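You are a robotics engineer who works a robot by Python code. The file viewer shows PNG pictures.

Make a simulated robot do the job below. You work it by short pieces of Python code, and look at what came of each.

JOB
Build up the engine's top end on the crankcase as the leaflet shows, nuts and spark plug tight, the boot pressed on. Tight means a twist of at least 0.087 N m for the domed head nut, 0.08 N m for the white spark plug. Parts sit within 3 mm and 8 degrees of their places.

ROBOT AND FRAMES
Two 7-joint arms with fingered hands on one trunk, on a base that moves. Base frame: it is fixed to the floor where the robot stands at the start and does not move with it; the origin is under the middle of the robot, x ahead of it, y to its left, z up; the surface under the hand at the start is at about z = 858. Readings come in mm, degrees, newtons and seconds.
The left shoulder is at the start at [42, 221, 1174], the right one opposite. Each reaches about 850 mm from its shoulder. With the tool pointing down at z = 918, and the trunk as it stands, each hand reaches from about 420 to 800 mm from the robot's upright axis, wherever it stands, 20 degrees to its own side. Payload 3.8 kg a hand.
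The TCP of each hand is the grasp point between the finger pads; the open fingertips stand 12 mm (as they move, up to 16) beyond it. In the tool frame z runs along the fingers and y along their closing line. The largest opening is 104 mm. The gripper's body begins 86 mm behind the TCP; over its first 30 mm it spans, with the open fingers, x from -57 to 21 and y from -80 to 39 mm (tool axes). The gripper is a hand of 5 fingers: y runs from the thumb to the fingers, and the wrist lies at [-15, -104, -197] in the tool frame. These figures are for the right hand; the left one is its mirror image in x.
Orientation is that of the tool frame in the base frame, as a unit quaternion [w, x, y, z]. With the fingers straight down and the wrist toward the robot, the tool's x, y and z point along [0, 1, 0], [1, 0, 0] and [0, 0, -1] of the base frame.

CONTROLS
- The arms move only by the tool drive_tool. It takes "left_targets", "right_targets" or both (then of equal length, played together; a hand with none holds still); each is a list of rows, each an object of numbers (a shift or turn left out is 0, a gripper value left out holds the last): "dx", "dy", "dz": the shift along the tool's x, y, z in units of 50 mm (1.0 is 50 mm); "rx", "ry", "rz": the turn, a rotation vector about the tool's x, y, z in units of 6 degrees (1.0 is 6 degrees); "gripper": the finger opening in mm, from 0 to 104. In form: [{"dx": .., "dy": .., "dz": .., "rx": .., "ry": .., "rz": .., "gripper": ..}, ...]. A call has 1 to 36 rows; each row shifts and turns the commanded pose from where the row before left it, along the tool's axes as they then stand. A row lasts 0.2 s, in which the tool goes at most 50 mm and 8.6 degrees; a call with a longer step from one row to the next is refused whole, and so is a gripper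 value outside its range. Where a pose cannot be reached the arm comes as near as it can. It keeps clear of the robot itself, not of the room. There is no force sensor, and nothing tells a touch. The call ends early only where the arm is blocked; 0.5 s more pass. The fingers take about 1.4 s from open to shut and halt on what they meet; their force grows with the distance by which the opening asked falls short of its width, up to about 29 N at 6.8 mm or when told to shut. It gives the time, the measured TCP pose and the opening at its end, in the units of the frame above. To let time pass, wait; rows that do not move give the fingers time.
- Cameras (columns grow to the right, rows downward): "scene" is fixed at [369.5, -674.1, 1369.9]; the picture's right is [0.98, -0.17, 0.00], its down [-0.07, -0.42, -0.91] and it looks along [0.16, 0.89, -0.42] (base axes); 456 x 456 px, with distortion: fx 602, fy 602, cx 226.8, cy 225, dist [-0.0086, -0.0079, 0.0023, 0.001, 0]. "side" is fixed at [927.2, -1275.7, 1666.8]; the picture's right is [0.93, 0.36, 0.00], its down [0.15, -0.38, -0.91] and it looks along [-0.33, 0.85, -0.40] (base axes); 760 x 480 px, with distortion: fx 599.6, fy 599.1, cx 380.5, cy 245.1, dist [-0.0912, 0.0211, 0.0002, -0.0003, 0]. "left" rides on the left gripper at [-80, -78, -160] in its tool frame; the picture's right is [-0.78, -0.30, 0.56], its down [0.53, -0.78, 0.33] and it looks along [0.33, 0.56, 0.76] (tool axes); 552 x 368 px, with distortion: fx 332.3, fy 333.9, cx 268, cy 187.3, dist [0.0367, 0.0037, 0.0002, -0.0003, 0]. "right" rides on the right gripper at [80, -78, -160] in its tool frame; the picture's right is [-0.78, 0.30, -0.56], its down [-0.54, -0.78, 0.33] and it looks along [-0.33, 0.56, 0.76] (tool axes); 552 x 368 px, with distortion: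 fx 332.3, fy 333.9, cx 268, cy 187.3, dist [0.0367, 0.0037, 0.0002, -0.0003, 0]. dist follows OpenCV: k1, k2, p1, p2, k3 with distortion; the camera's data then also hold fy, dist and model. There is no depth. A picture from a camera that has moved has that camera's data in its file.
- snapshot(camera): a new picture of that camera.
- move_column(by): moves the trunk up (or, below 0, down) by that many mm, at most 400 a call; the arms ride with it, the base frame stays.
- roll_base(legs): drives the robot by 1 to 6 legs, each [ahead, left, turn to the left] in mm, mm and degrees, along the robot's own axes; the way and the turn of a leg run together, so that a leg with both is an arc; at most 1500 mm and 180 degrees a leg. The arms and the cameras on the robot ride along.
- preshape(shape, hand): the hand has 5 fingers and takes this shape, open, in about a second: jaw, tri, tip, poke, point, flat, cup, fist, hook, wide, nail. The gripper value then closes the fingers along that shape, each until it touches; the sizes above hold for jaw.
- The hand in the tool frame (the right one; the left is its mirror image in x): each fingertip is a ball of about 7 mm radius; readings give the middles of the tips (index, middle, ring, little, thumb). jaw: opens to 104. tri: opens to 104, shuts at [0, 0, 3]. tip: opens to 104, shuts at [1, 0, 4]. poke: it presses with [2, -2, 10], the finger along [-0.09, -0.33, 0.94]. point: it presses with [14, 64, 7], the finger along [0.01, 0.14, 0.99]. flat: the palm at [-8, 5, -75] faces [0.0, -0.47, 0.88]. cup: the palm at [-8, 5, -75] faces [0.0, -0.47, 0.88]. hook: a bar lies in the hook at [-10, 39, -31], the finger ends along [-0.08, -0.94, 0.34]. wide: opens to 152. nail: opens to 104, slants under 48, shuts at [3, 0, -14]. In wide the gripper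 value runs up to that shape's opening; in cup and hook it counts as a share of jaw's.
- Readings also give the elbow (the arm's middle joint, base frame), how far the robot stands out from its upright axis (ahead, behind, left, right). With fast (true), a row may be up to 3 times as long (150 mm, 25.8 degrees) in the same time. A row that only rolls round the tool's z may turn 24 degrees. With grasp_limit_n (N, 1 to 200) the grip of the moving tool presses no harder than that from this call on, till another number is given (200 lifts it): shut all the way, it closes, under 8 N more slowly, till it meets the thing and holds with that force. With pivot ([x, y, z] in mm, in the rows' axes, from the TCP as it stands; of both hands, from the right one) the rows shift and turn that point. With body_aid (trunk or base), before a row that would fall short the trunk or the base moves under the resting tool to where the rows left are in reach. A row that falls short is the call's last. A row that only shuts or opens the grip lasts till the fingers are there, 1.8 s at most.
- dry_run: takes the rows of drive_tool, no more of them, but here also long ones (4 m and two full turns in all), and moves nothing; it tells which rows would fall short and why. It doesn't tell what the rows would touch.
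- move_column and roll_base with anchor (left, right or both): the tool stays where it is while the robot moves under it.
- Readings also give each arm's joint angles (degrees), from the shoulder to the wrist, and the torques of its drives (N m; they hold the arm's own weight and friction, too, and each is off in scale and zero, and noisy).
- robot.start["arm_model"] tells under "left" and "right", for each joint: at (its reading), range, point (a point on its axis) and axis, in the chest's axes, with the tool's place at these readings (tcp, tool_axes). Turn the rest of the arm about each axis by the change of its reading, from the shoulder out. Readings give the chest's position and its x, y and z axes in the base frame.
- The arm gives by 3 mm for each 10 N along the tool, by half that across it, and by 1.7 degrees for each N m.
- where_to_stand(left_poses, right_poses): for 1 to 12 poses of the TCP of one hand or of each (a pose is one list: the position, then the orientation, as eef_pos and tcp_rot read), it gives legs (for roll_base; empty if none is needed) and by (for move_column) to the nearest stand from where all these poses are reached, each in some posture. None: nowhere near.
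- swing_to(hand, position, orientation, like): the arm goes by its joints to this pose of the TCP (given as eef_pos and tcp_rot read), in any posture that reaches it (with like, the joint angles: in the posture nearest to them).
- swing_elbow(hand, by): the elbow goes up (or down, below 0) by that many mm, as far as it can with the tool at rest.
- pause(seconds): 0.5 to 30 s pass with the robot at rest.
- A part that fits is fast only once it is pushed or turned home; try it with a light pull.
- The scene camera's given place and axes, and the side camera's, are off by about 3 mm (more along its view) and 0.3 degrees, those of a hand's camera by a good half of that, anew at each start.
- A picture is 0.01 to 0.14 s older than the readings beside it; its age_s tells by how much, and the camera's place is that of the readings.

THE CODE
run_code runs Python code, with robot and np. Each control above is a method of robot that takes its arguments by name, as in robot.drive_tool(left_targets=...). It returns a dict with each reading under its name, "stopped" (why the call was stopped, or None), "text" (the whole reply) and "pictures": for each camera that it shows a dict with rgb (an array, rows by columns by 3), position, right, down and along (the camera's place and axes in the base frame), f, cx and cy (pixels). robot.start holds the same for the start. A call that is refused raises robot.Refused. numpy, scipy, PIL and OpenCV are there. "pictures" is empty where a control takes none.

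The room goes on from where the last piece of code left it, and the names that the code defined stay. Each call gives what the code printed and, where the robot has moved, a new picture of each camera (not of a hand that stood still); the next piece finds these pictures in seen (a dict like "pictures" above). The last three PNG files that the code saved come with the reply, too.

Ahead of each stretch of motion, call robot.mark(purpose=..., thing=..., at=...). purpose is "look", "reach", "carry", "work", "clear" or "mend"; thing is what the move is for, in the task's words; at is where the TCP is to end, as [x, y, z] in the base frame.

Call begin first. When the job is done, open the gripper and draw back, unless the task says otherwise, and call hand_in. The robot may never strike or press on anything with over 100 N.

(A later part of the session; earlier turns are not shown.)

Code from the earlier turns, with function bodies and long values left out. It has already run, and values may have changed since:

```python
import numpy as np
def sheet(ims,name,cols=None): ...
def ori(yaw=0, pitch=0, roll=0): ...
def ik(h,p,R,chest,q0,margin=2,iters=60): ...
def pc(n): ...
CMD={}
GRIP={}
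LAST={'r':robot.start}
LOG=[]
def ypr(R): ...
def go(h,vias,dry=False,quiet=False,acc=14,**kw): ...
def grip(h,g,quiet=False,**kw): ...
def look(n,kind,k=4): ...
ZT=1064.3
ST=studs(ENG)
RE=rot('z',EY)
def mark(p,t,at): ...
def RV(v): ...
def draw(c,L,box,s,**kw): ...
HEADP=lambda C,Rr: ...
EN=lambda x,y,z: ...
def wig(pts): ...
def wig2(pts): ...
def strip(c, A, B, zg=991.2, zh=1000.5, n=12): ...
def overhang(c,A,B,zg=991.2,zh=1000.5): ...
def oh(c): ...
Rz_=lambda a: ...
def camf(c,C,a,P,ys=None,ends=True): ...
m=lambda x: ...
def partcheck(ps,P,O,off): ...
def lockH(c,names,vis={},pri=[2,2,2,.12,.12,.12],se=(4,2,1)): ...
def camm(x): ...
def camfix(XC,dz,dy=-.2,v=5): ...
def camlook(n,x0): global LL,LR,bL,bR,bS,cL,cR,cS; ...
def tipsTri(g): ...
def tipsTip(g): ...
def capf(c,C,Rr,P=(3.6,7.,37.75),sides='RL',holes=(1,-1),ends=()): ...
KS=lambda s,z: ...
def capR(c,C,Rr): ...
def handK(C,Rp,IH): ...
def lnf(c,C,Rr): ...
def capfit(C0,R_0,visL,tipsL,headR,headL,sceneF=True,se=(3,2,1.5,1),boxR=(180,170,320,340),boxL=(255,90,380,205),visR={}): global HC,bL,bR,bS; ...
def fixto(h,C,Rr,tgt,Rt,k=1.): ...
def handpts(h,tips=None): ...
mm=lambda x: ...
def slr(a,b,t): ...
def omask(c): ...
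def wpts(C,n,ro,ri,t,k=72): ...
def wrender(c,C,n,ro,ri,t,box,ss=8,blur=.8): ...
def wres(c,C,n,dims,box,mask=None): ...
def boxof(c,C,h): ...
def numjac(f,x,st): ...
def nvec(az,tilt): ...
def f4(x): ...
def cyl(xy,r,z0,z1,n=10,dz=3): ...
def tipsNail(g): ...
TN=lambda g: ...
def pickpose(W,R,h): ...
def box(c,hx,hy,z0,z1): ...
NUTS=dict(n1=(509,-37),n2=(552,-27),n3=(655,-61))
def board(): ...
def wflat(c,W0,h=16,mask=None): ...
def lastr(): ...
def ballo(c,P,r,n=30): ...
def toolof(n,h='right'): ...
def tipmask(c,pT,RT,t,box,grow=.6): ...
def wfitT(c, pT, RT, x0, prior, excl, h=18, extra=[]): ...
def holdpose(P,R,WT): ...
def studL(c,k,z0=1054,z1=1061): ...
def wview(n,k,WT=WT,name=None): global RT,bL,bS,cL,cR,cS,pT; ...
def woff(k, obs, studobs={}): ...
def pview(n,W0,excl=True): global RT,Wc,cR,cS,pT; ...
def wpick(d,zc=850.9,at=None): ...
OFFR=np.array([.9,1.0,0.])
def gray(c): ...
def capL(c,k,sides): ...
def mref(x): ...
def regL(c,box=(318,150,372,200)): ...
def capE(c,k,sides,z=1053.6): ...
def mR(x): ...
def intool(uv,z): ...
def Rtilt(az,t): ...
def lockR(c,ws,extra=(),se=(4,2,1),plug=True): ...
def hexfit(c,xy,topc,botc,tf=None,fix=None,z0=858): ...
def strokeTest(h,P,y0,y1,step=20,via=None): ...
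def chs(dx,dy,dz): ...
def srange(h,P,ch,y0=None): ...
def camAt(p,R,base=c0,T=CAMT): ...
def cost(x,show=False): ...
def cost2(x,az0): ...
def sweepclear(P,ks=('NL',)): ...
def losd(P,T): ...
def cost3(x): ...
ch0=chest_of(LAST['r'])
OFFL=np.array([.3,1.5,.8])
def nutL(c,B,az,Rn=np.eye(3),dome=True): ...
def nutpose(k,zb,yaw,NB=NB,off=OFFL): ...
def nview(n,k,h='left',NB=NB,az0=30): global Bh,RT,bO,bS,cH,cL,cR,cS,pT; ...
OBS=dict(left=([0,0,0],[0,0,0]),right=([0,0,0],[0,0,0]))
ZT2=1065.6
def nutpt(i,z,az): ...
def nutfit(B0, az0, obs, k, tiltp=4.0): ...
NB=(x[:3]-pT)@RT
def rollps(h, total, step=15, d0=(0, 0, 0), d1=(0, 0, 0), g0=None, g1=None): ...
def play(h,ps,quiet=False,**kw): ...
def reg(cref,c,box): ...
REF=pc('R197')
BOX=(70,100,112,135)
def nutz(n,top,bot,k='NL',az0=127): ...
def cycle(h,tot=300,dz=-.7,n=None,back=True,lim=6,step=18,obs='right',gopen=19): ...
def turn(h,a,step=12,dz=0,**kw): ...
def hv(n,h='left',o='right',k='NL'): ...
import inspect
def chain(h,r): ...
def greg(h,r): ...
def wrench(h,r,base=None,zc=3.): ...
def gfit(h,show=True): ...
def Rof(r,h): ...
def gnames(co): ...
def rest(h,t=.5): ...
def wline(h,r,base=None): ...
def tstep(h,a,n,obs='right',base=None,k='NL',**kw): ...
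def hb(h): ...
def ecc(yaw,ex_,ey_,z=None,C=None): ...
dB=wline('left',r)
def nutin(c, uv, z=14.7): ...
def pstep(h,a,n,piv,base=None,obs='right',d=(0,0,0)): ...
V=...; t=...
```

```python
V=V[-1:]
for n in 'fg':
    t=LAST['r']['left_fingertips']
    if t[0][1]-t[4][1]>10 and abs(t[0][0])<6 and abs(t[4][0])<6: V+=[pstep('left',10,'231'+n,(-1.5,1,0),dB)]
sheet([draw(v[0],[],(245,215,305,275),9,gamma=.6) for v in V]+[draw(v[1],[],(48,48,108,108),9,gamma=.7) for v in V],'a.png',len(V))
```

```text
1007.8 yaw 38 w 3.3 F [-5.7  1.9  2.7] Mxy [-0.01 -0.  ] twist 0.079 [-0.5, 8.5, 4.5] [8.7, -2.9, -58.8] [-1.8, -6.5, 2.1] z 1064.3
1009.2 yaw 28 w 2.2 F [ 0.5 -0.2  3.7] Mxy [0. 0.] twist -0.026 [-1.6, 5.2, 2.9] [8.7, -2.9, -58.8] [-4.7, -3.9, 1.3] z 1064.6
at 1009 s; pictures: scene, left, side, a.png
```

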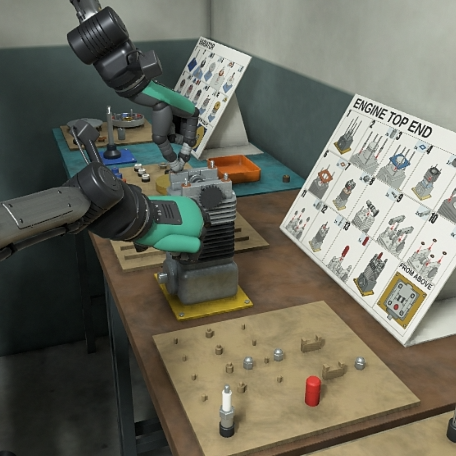

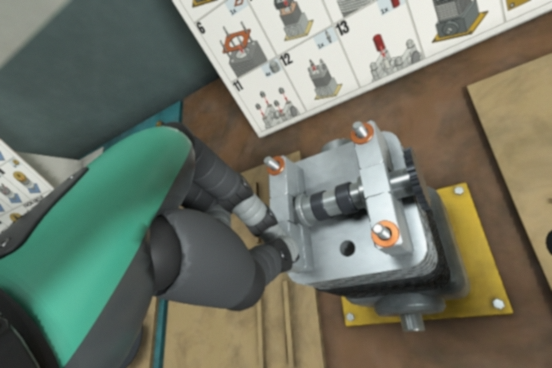

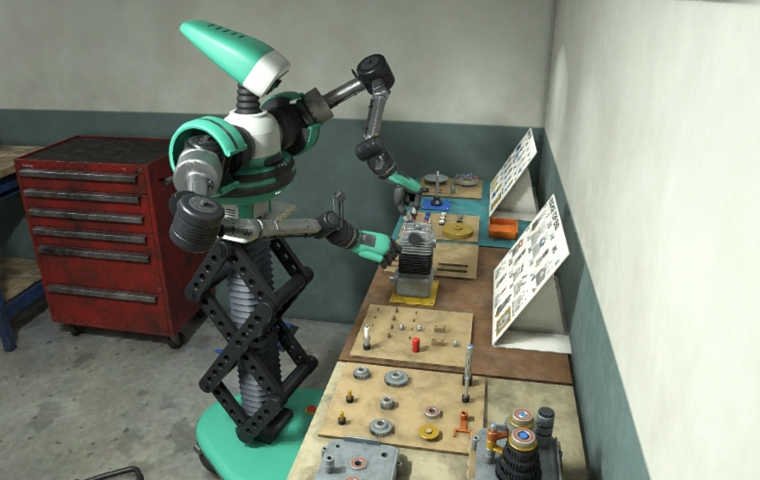

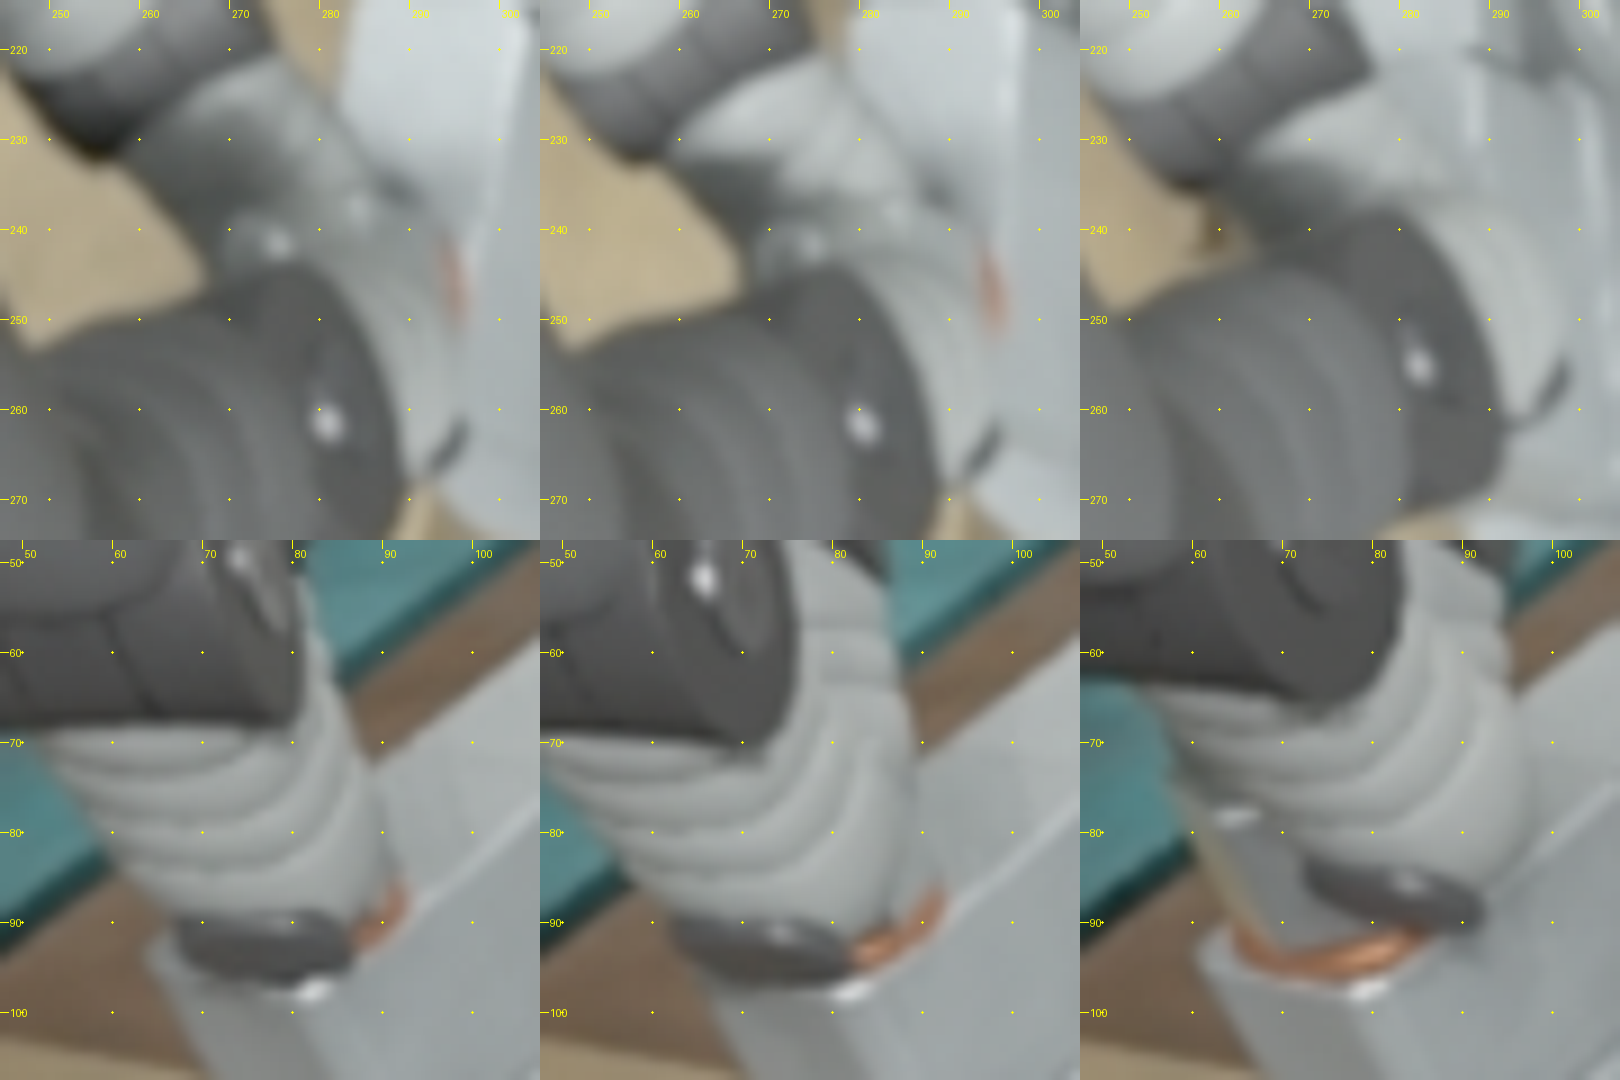

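```python
mark('work','domed head nut',[437.2,203.9,1063])
grip('left',24,quiet=True,grasp_limit_n=200)
p,R=ecc(106,1.8,0,1063.4); r=go('left',[dict(p=p,R=R,v=7)],quiet=True); r=rest('left'); dB=wline('left',r); print(r['left_eef_pos'])
V=[(look('H232','left',5),look('O232','right',8))]
n='O232'; s_=reg(REF,pc(n),BOX)
sheet([draw(v[0],[],(245,215,305,275),9,gamma=.6) for v in V]+[draw(pc(n),[],(56+s_[0],56+s_[1],100+s_[0],100+s_[1]),13,gamma=.7)],'a.png',2)
```

```text
1013.5 yaw 106 w 27.6 F [-0.   0.1 -0.4] Mxy [0. 0.] twist 0.029 [0.1, 20.0, 3.3] [8.6, -4.7, -47.2] [0.0, -19.7, 2.8] z 1064.1
[437.1, 203.6, 1064.1]
at 1014 s; pictures: scene, left, side, a.png
```

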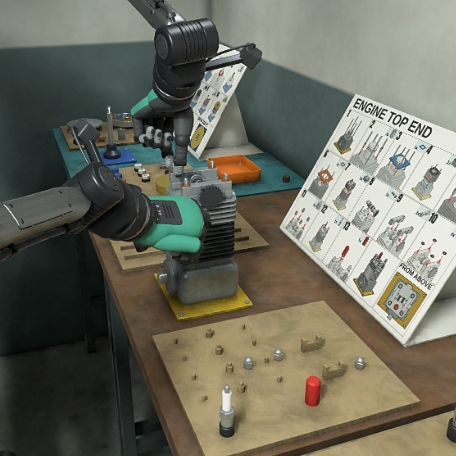

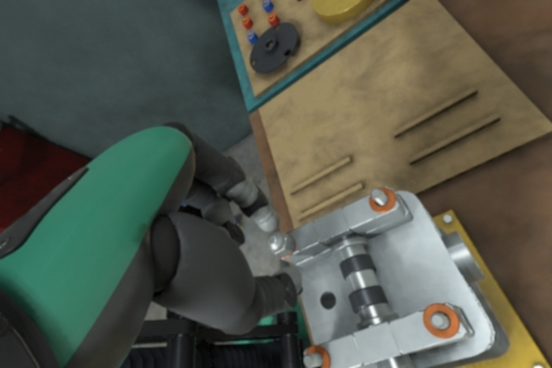

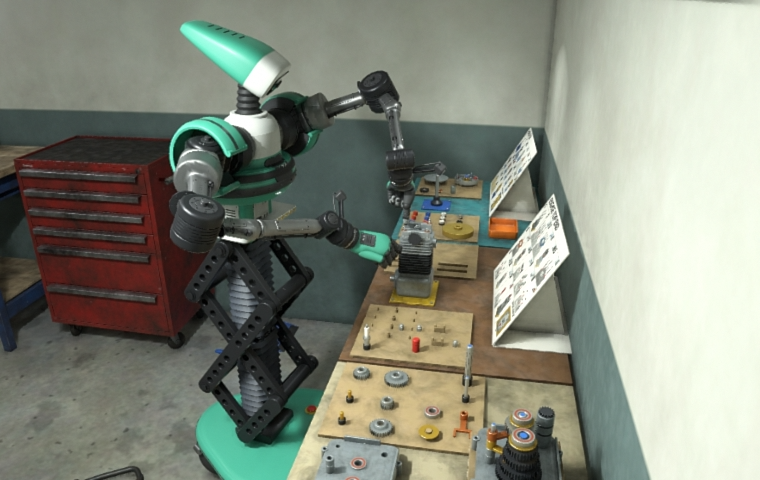

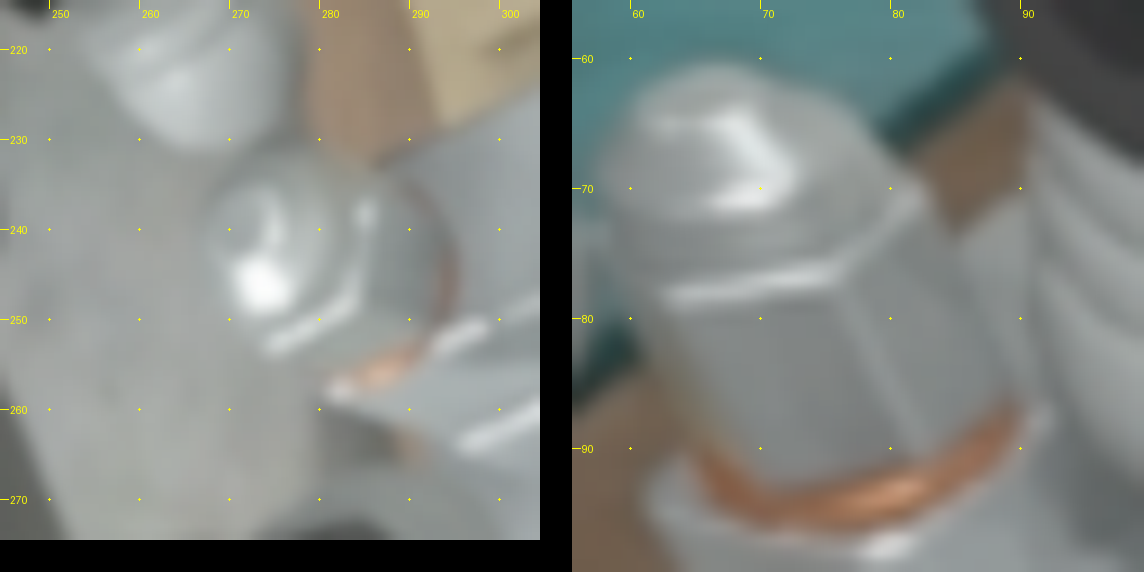

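```python
def punchstep(ex_,ey_,n,yaw=106,z=1063.):
    p,R=ecc(yaw,ex_,ey_,z); go('left',[dict(p=p,R=R,v=6)],quiet=True); r=rest('left'); wline('left',r,dB); print('  nut in tool',(Rof(r,'left').T@(np.array([*ST['NL'],1060])-r['left_eef_pos'])).round(1),r['chest position'])
    return look('H'+n,'left',4),look('O'+n,'right',5)
V=[punchstep(1.8,20,'233a')]
V+=[punchstep(1.8,29,'233b')]
sheet([draw(v[0],[],(255,240,315,300),9,gamma=.6) for v in V]+[draw(v[1],[],(40,48,100,108),9,gamma=.7) for v in V],'a.png',len(V))
cS2=look('S233','scene',6); print('engine shift in scene',reg(pc('S216'),cS2,(168,225,250,300)))
```

```text
1015.3 yaw 106 w 26.7 F [ 0.4  6.2 -1.5] Mxy [-0.01 -0.  ] twist -0.033 [0.1, 20.0, 3.3] [8.6, -4.7, -47.2] [0.2, -25.2, 4.0] z 1065.6
  nut in tool [ -3.6 -14.3   5.7] [-18.4, 104.6, 1272.9]
1016.8 yaw 106 w 27.6 F [ 0.8 16.6 -4. ] Mxy [-0.01 -0.  ] twist 0.005 [0.1, 20.0, 3.3] [8.6, -4.7, -47.2] [1.3, -28.1, 4.3] z 1066.0
  nut in tool [ -3.4 -18.7   6.2] [-17.6, 102.3, 1273.9]
engine shift in scene [0.03 0.02]
at 1017 s; pictures: scene, right, left, side, a.png
```

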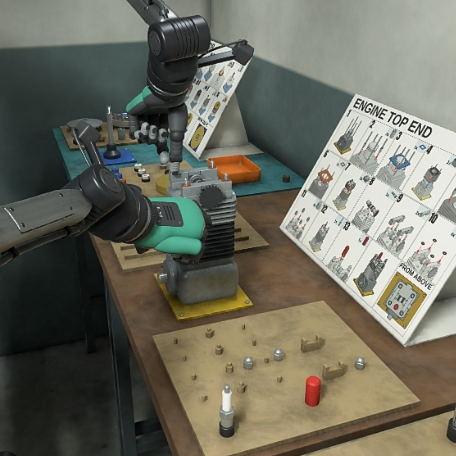

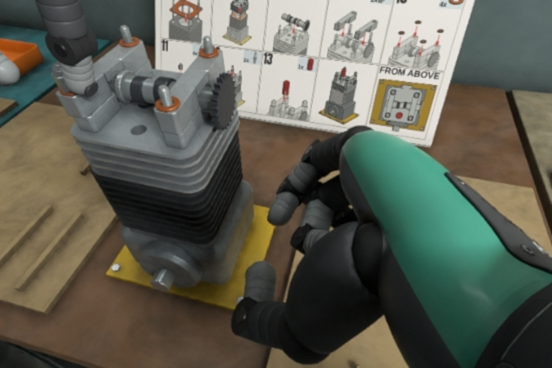

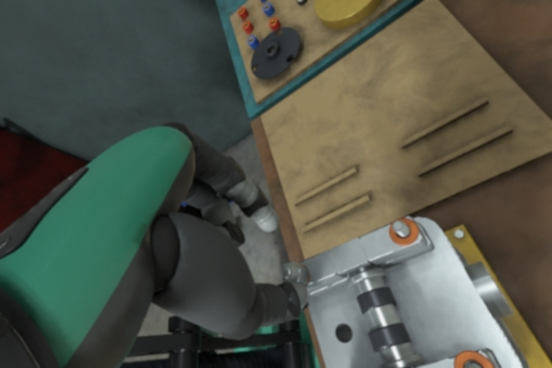

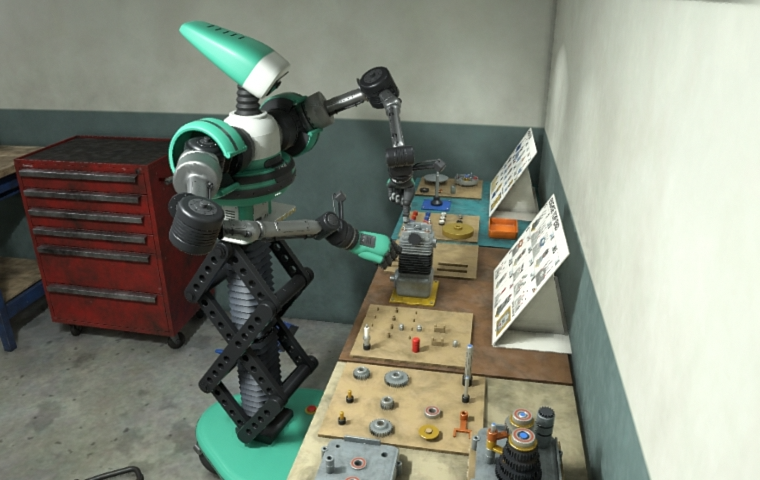

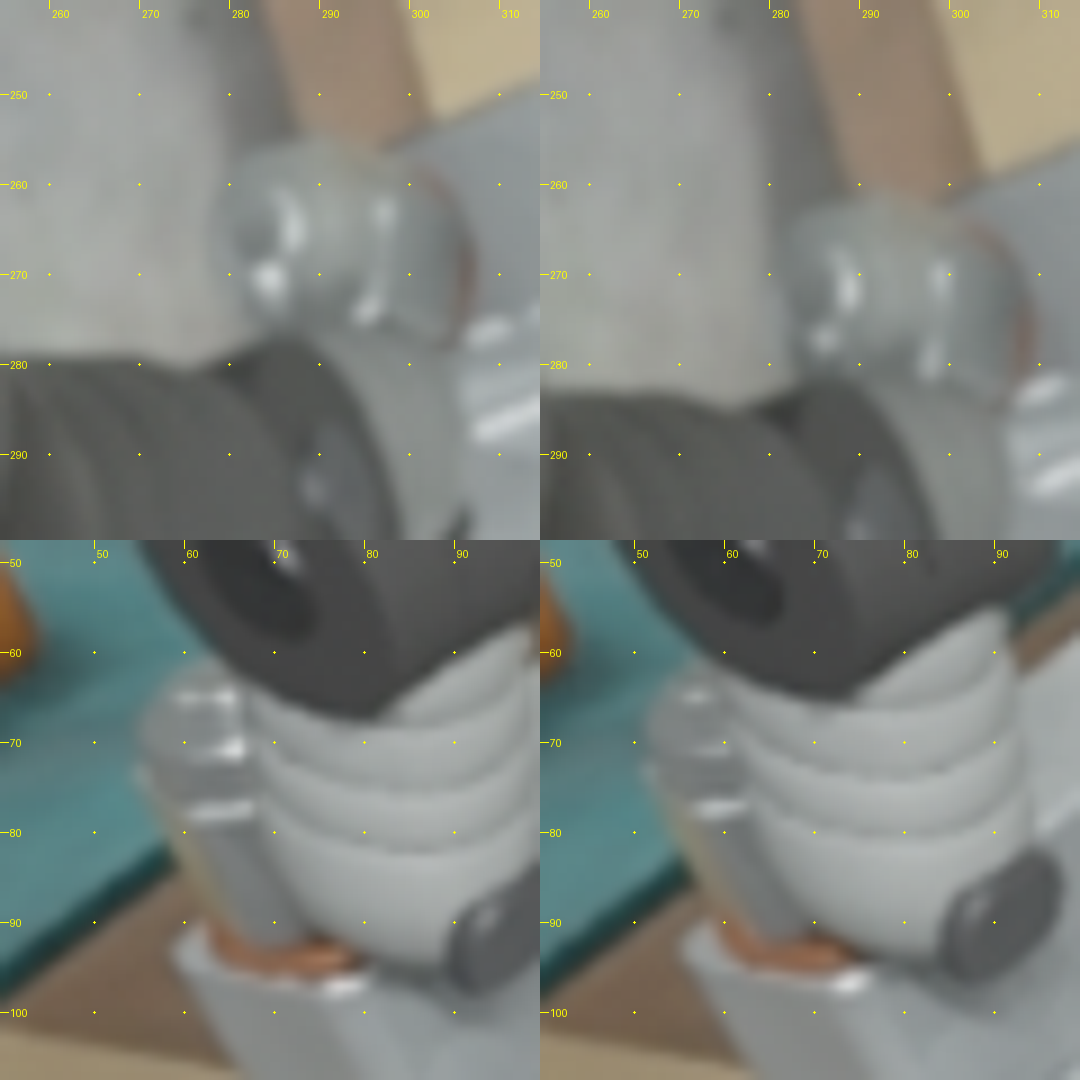

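```python
V=V[-1:]
V+=[punchstep(1.8,37.5,'233c')]
sheet([draw(v[0],[],(265,250,325,310),9,gamma=.6) for v in V]+[draw(v[1],[],(40,48,100,108),9,gamma=.7) for v in V],'a.png',len(V))
cS2=look('S233','scene',6); print('engine shift in scene',reg(pc('S216'),cS2,(168,225,250,300)))
```

```text
1018.2 yaw 106 w 27.4 F [ 1.5 23.9 -4.9] Mxy [-0.01 -0.01] twist 0.065 [0.1, 20.0, 3.3] [8.6, -4.7, -47.2] [1.2, -30.5, 3.9] z 1064.7
  nut in tool [ -1.4 -22.4   5.1] [-18.0, 100.0, 1273.2]
engine shift in scene [0.03 0.01]
at 1018 s; pictures: scene, left, side, a.png
```

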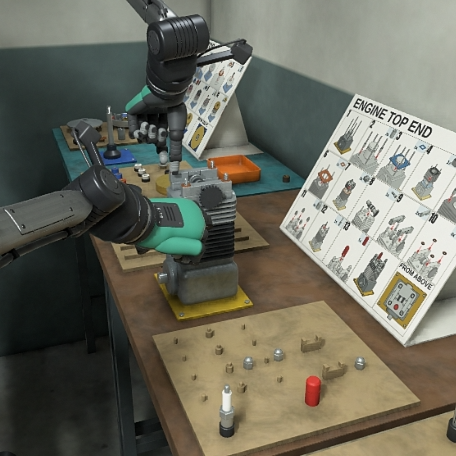

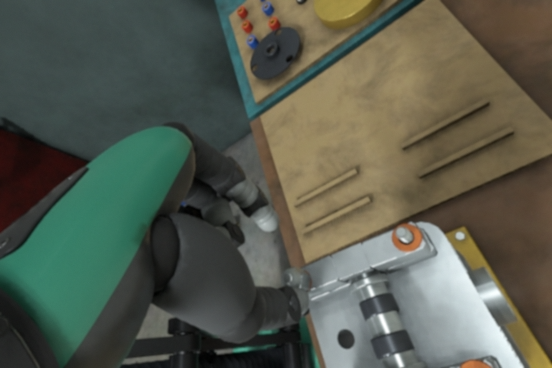

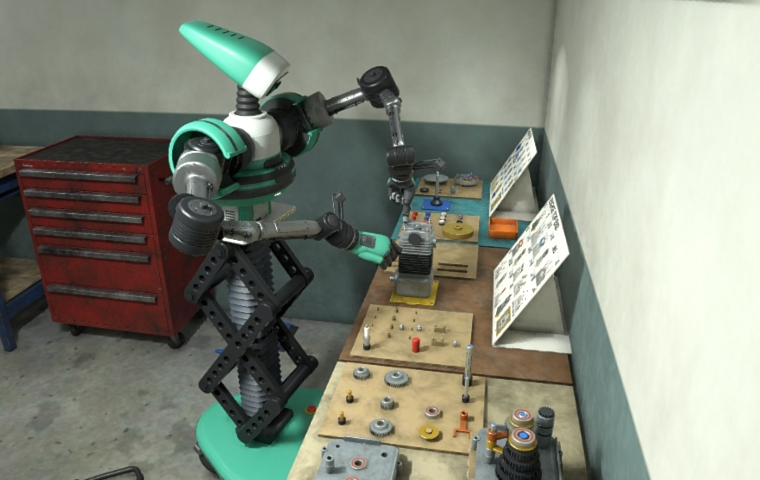

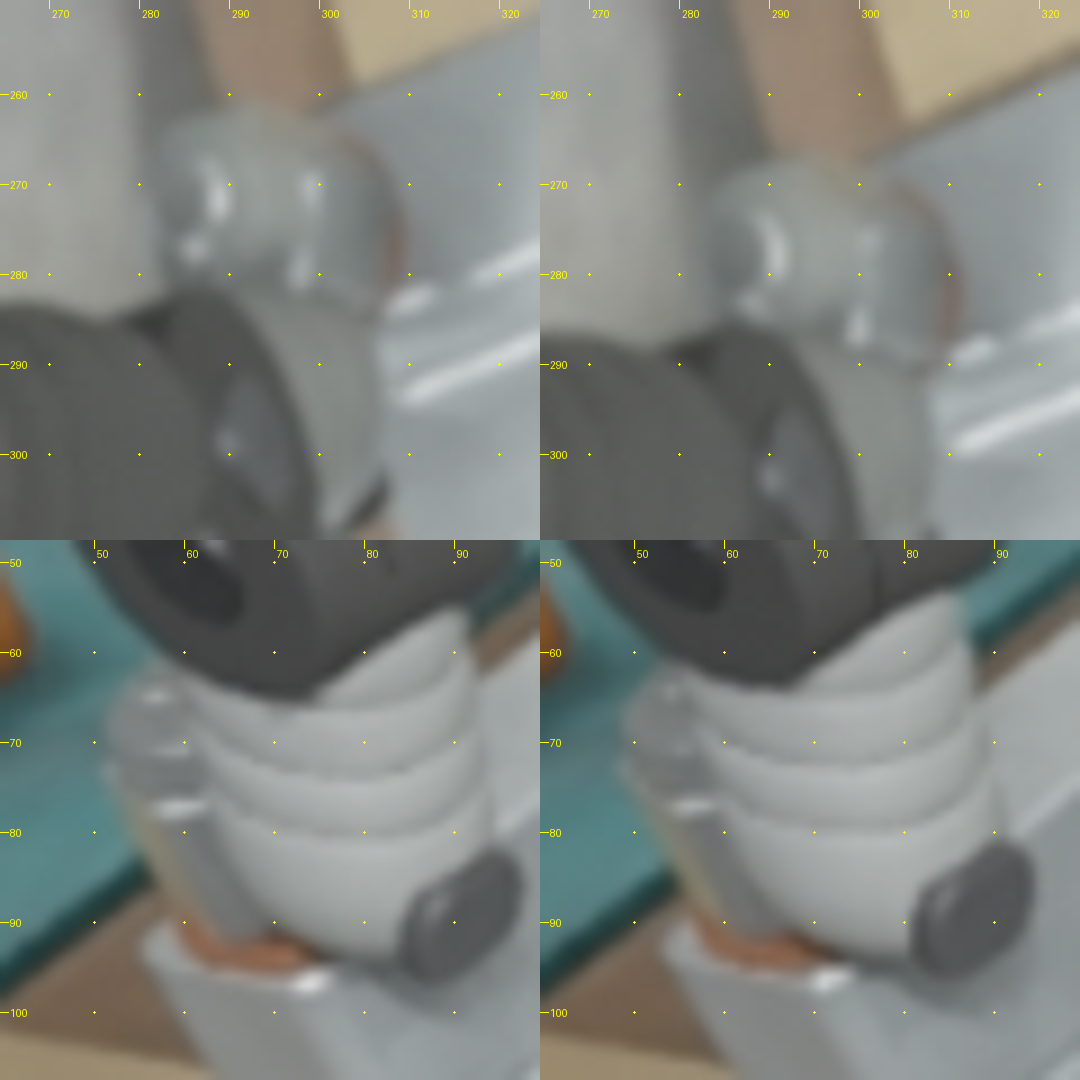

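```python
V=V[-1:]
V+=[punchstep(4.3,42,'233d')]
sheet([draw(v[0],[],(265,250,325,310),9,gamma=.6) for v in V]+[draw(v[1],[],(40,48,100,108),9,gamma=.7) for v in V],'a.png',len(V))
cS2=look('S233','scene',6); print('engine shift in scene',reg(pc('S216'),cS2,(168,225,250,300)))
```

```text
1020.2 yaw 106 w 25.7 F [ 0.1 -0.2  0. ] Mxy [-0. -0.] twist -0.04 [0.1, 20.0, 3.3] [8.6, -4.7, -47.2] [0.3, -19.9, 3.4] z 1063.6
  nut in tool [ -4.6 -38.8   3.7] [-20.2, 107.5, 1272.1]
engine shift in scene [0.01 0.02]
at 1020 s; pictures: scene, right, left, side, a.png
```

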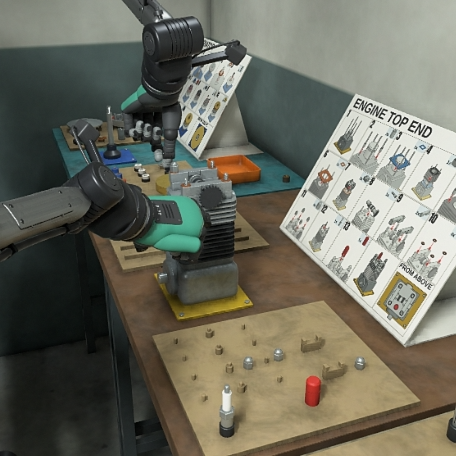

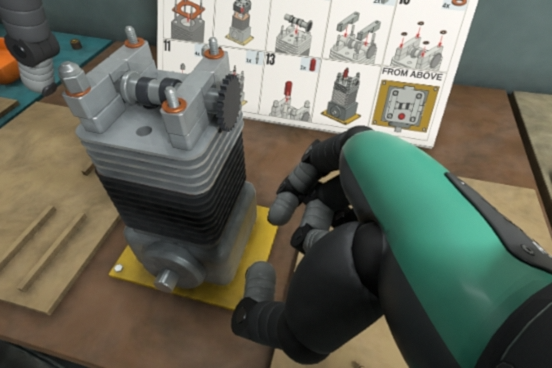

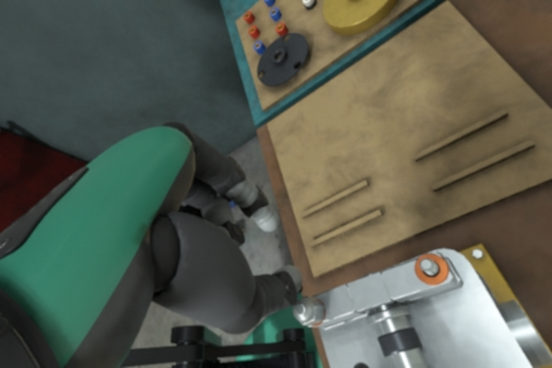

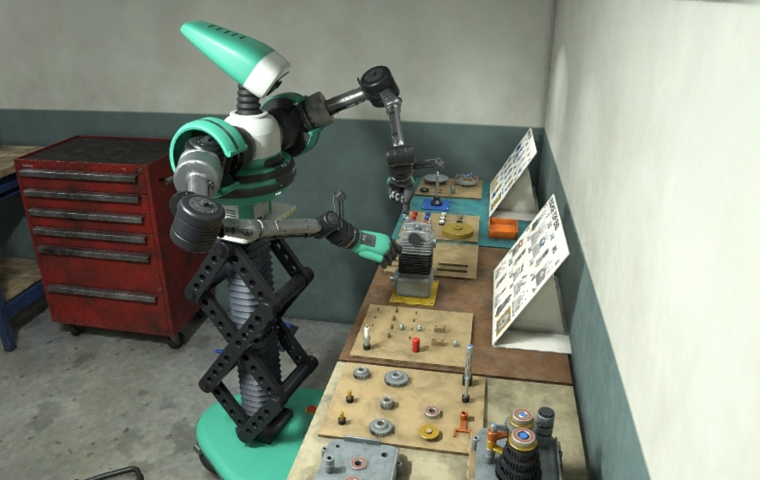

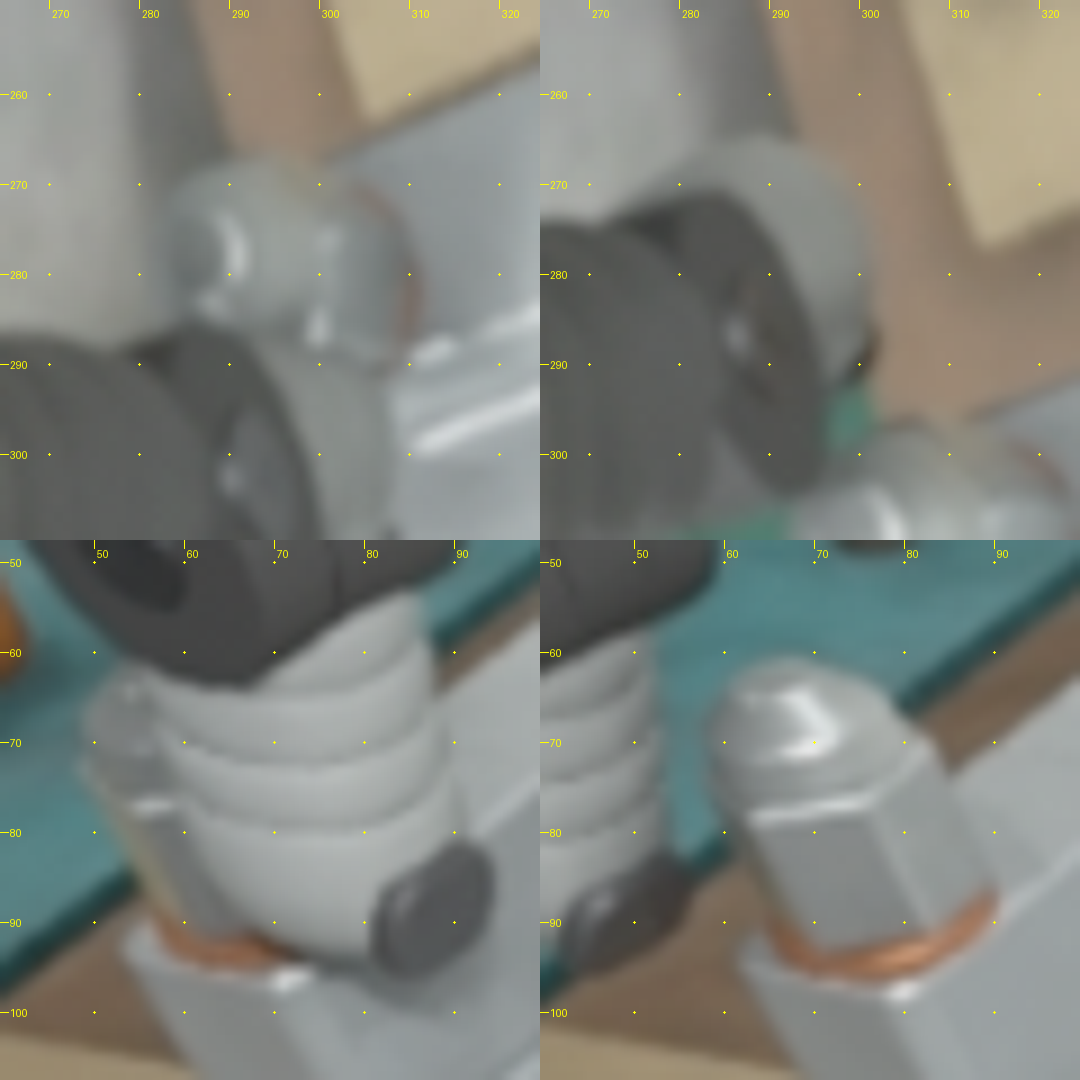

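```python
look('O234','right',8)
ims=[]
for n in ['O232','O234']:
    s_=reg(REF,pc(n),BOX); print(n,s_.round(2)); ims.append(draw(pc(n),[],(56+s_[0],56+s_[1],100+s_[0],100+s_[1]),16,gamma=.8))
sheet(ims,'a.png',2)
print(reg(pc('O232'),pc('O234'),(66,74,84,92)),reg(pc('O232'),pc('O234'),(60,62,76,74)),reg(pc('O232'),pc('O234'),BOX))
```

```text
O232 [0.19 0.99]
O234 [0.55 1.06]
[ 0.45 -0.03] [0.24 0.02] [0.32 0.04]
at 1020 s; pictures: a.png
```

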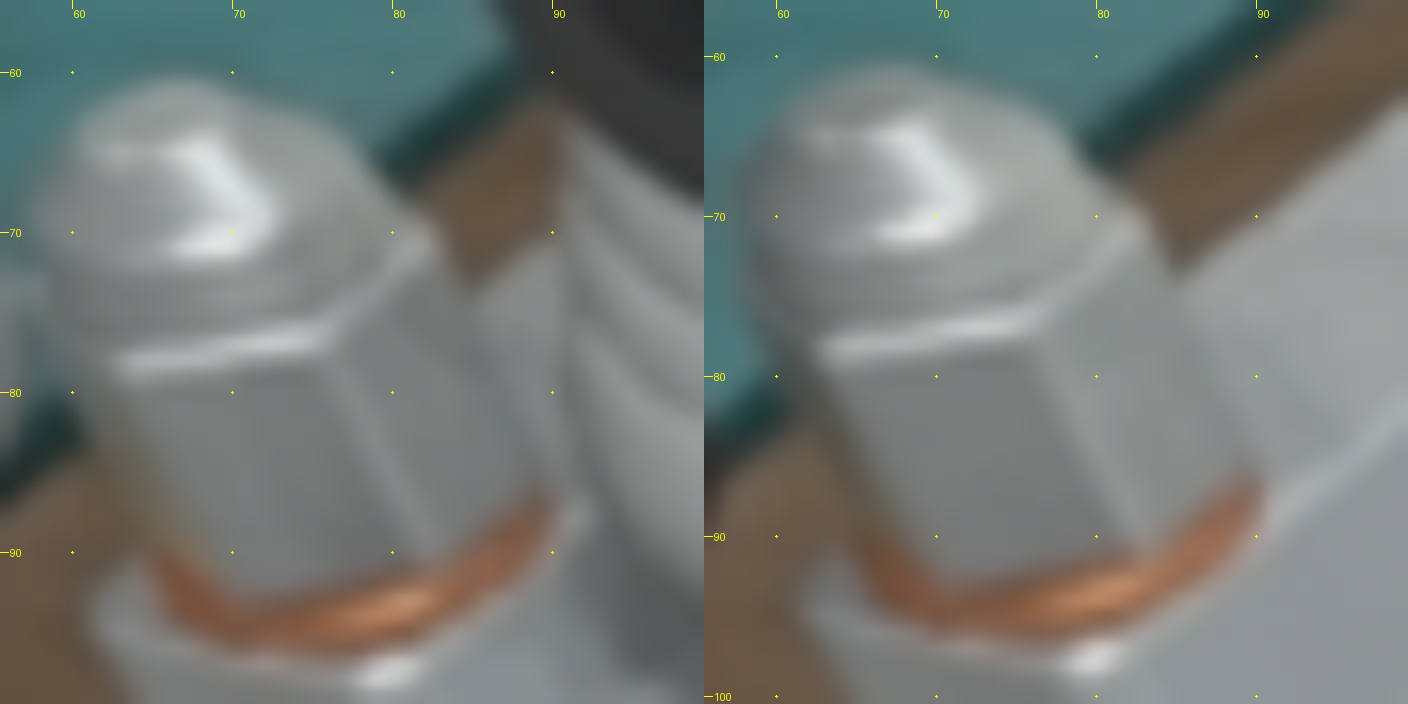

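```python
cR=pc('O234'); pos=np.array(cR['position']); print('right cam',pos,'engine frame',RE.T@(pos-EN(0,0,0)) if 'RE' in globals() else None, np.round(cR['along'],2))
print('TCP',RE.T@(CMD['right'][0]-EN(0,0,0)))
print(NUTS, ch0, LAST['r']['chest position'], LAST['r']['right_joint angles'])
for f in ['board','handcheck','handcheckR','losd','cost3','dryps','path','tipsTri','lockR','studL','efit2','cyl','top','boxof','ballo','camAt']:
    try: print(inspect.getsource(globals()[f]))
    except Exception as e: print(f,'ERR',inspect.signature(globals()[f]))
print(OBS,NB,OFFL,OFFR,BOX,ZT,ZT2)
```

```text
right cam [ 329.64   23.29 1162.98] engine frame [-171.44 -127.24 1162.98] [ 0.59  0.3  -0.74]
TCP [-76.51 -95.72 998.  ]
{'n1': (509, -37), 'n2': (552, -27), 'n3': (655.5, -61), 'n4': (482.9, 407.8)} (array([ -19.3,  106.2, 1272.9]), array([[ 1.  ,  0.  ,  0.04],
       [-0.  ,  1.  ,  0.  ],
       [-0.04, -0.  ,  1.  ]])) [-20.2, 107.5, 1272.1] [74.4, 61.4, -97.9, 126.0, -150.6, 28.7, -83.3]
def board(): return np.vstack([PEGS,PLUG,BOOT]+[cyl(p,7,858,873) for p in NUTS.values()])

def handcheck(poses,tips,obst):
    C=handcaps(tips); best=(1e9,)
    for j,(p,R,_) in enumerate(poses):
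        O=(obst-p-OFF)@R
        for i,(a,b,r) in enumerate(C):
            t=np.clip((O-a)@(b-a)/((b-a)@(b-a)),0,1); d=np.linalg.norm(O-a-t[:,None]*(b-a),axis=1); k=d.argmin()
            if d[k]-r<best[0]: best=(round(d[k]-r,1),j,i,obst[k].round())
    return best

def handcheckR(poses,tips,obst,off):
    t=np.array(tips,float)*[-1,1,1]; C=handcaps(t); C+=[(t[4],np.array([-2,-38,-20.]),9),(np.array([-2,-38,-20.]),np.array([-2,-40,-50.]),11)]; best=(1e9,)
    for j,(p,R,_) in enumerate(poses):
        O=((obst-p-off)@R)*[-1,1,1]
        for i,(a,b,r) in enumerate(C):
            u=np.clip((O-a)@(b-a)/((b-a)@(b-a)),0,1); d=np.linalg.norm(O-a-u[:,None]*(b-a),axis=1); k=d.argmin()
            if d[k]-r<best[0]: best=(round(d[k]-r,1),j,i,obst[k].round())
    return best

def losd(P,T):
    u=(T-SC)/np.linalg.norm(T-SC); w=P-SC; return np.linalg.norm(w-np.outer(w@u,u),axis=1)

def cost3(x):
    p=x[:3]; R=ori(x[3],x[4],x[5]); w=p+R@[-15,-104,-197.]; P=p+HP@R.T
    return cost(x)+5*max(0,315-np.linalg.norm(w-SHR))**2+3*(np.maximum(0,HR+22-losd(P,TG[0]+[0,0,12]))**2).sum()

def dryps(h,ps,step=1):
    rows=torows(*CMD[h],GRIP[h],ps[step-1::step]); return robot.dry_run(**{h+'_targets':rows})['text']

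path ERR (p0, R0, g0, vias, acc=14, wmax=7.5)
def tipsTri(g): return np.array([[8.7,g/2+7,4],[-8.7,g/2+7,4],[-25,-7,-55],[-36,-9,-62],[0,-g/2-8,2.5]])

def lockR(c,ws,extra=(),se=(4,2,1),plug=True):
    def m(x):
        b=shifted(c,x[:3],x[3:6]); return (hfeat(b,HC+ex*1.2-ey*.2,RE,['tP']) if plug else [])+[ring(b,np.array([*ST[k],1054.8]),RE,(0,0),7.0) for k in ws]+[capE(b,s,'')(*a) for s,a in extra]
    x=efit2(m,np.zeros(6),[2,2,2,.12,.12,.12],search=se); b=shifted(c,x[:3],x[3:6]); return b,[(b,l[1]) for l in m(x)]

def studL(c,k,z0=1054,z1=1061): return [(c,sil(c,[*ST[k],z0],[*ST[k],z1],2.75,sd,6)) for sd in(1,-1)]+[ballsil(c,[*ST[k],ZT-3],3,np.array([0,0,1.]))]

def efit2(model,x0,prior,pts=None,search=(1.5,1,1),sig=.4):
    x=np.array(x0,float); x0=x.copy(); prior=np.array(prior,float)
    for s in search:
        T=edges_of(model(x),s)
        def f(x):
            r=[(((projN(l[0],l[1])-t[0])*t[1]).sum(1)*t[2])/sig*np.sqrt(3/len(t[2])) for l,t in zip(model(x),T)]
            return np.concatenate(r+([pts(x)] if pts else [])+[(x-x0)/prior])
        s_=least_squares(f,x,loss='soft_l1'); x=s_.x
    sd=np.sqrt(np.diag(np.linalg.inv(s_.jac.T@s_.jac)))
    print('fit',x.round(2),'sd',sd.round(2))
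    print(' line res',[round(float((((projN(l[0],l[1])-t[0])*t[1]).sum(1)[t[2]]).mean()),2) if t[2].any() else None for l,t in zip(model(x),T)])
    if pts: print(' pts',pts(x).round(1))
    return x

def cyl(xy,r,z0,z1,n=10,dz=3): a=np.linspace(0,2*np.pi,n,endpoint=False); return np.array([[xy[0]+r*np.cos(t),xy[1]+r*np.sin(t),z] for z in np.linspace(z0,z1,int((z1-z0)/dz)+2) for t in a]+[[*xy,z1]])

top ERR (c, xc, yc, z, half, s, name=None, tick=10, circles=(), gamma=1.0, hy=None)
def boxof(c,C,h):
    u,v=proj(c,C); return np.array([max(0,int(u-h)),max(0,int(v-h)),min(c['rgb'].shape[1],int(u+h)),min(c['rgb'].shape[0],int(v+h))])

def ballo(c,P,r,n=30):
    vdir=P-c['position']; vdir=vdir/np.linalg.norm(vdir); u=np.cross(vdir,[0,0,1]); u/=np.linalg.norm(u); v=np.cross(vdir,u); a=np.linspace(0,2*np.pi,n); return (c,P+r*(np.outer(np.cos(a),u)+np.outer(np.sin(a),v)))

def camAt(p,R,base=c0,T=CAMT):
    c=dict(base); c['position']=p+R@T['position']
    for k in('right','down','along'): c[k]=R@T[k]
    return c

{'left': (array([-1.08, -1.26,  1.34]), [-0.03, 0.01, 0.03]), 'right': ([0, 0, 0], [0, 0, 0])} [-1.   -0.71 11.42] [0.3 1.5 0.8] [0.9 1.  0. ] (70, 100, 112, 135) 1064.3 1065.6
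at 1020 s; pictures: none, as the robot has not moved
```

```python
B_=np.array([e[3]['robot x, y, heading'] for e in LOG]); print(np.unique((B_/[10,10,3]).round()*[10,10,3],axis=0))
PH=EN(-27.9,0,0)[:2]
import time as _t; t0=_t.time()
qR0=np.array([60,40,-30,100,-60,-60,0.])
def rngR(P,ch,h='right',y0=-90):
    best=None
    for q0 in SEEDS[h]:
        q,e=ik(h,np.array(P,float),ori(y0,0),ch,np.array(q0,float),2,150)
        if e>.5: continue
        out=[]
        for sg in(1,-1):
            qq=q.copy(); y=y0
            while abs(y-y0)<330:
                q2,e=ik(h,np.array(P,float),ori(y+10*sg,0),ch,qq,2,40)
                if e>.5 or np.abs(q2-qq).max()>40: break
                qq=q2; y+=10*sg
            out.append((y,np.round(qq).astype(int).tolist()))
        if best is None or out[0][0]-out[1][0]>best[0][0]-best[1][0]: best=out
        break
    return best
ER=[e[3] for e in LOG if e[0]=='right']
SEEDS={'right':[r['right_joint angles'] for r in ER if abs(ypr(Rof(r,'right'))[1])<8][-6:]}
print(SEEDS)
for dy in (130,170,210):
    for dx in (-20,20):
        print(dx,dy,[(k,[o[0] for o in rngR([*P,z],chs(dx,dy,0),y0=-20)]) for k,P,z in (('FR',ST['FR'],1066),('FL',ST['FL'],1066),('NR',ST['NR'],1066),('PH',PH,1075))])
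print(_t.time()-t0)
```

```text
[[ -0.   0.   0.]
 [ -0. 110.  -0.]]
{'right': [[98.7, 39.9, -109.8, 114.7, -137.9, 91.2, -109.7], [107.6, 24.9, -86.0, 114.5, -115.2, 91.6, -78.9], [106.9, 24.8, -86.8, 114.9, -116.2, 91.2, -78.2], [106.8, 24.8, -86.9, 115.0, -116.4, 91.2, -78.0], [106.8, 24.8, -86.9, 115.1, -116.4, 91.2, -78.0], [72.5, 61.3, -96.7, 125.6, -150.9, 28.5, -83.9]]}
-20 130 [('FR', [40, -130]), ('FL', [50, -120]), ('NR', [50, -300]), ('PH', [50, -300])]
20 130 [('FR', [40, -300]), ('FL', [50, -300]), ('NR', [50, -300]), ('PH', [50, -300])]
-20 170 [('FR', [40, -140]), ('FL', [40, -130]), ('NR', [40, -300]), ('PH', [40, -300])]
20 170 [('FR', [40, -310]), ('FL', [50, -300]), ('NR', [40, -300]), ('PH', [50, -300])]
-20 210 [('FR', [30, -150]), ('FL', [40, -150]), ('NR', [40, -310]), ('PH', [40, -300])]
20 210 [('FR', [40, -310]), ('FL', [40, -300]), ('NR', [40, -300]), ('PH', [40, -300])]
3.319567918777466
at 1020 s; pictures: none, as the robot has not moved
```

```python
cD=look('D235','side',4); cS=look('S235','scene',4)
from PIL import Image, ImageDraw
def gridview(c,z,xs,ys,box,s,gamma=.6):
    L=[(c,np.array([[x,y,z] for y in np.linspace(ys[0],ys[-1],12)])) for x in xs]+[(c,np.array([[x,y,z] for x in np.linspace(xs[0],xs[-1],12)])) for y in ys]
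    return draw(c,L,box,s,gamma=gamma)
sheet([draw(cD,[],(150,180,450,480),3,gamma=.6),draw(cS,[],(0,100,300,456),2.5,gamma=.45)],'a.png',2)
sheet([draw(pc('L218'),[],(0,0,552,368),1.7,gamma=.7),draw(pc('L217'),[],(0,0,552,368),1.7,gamma=.7)],'b.png',2)
```

```text
at 1020 s; pictures: a.png, b.png
```

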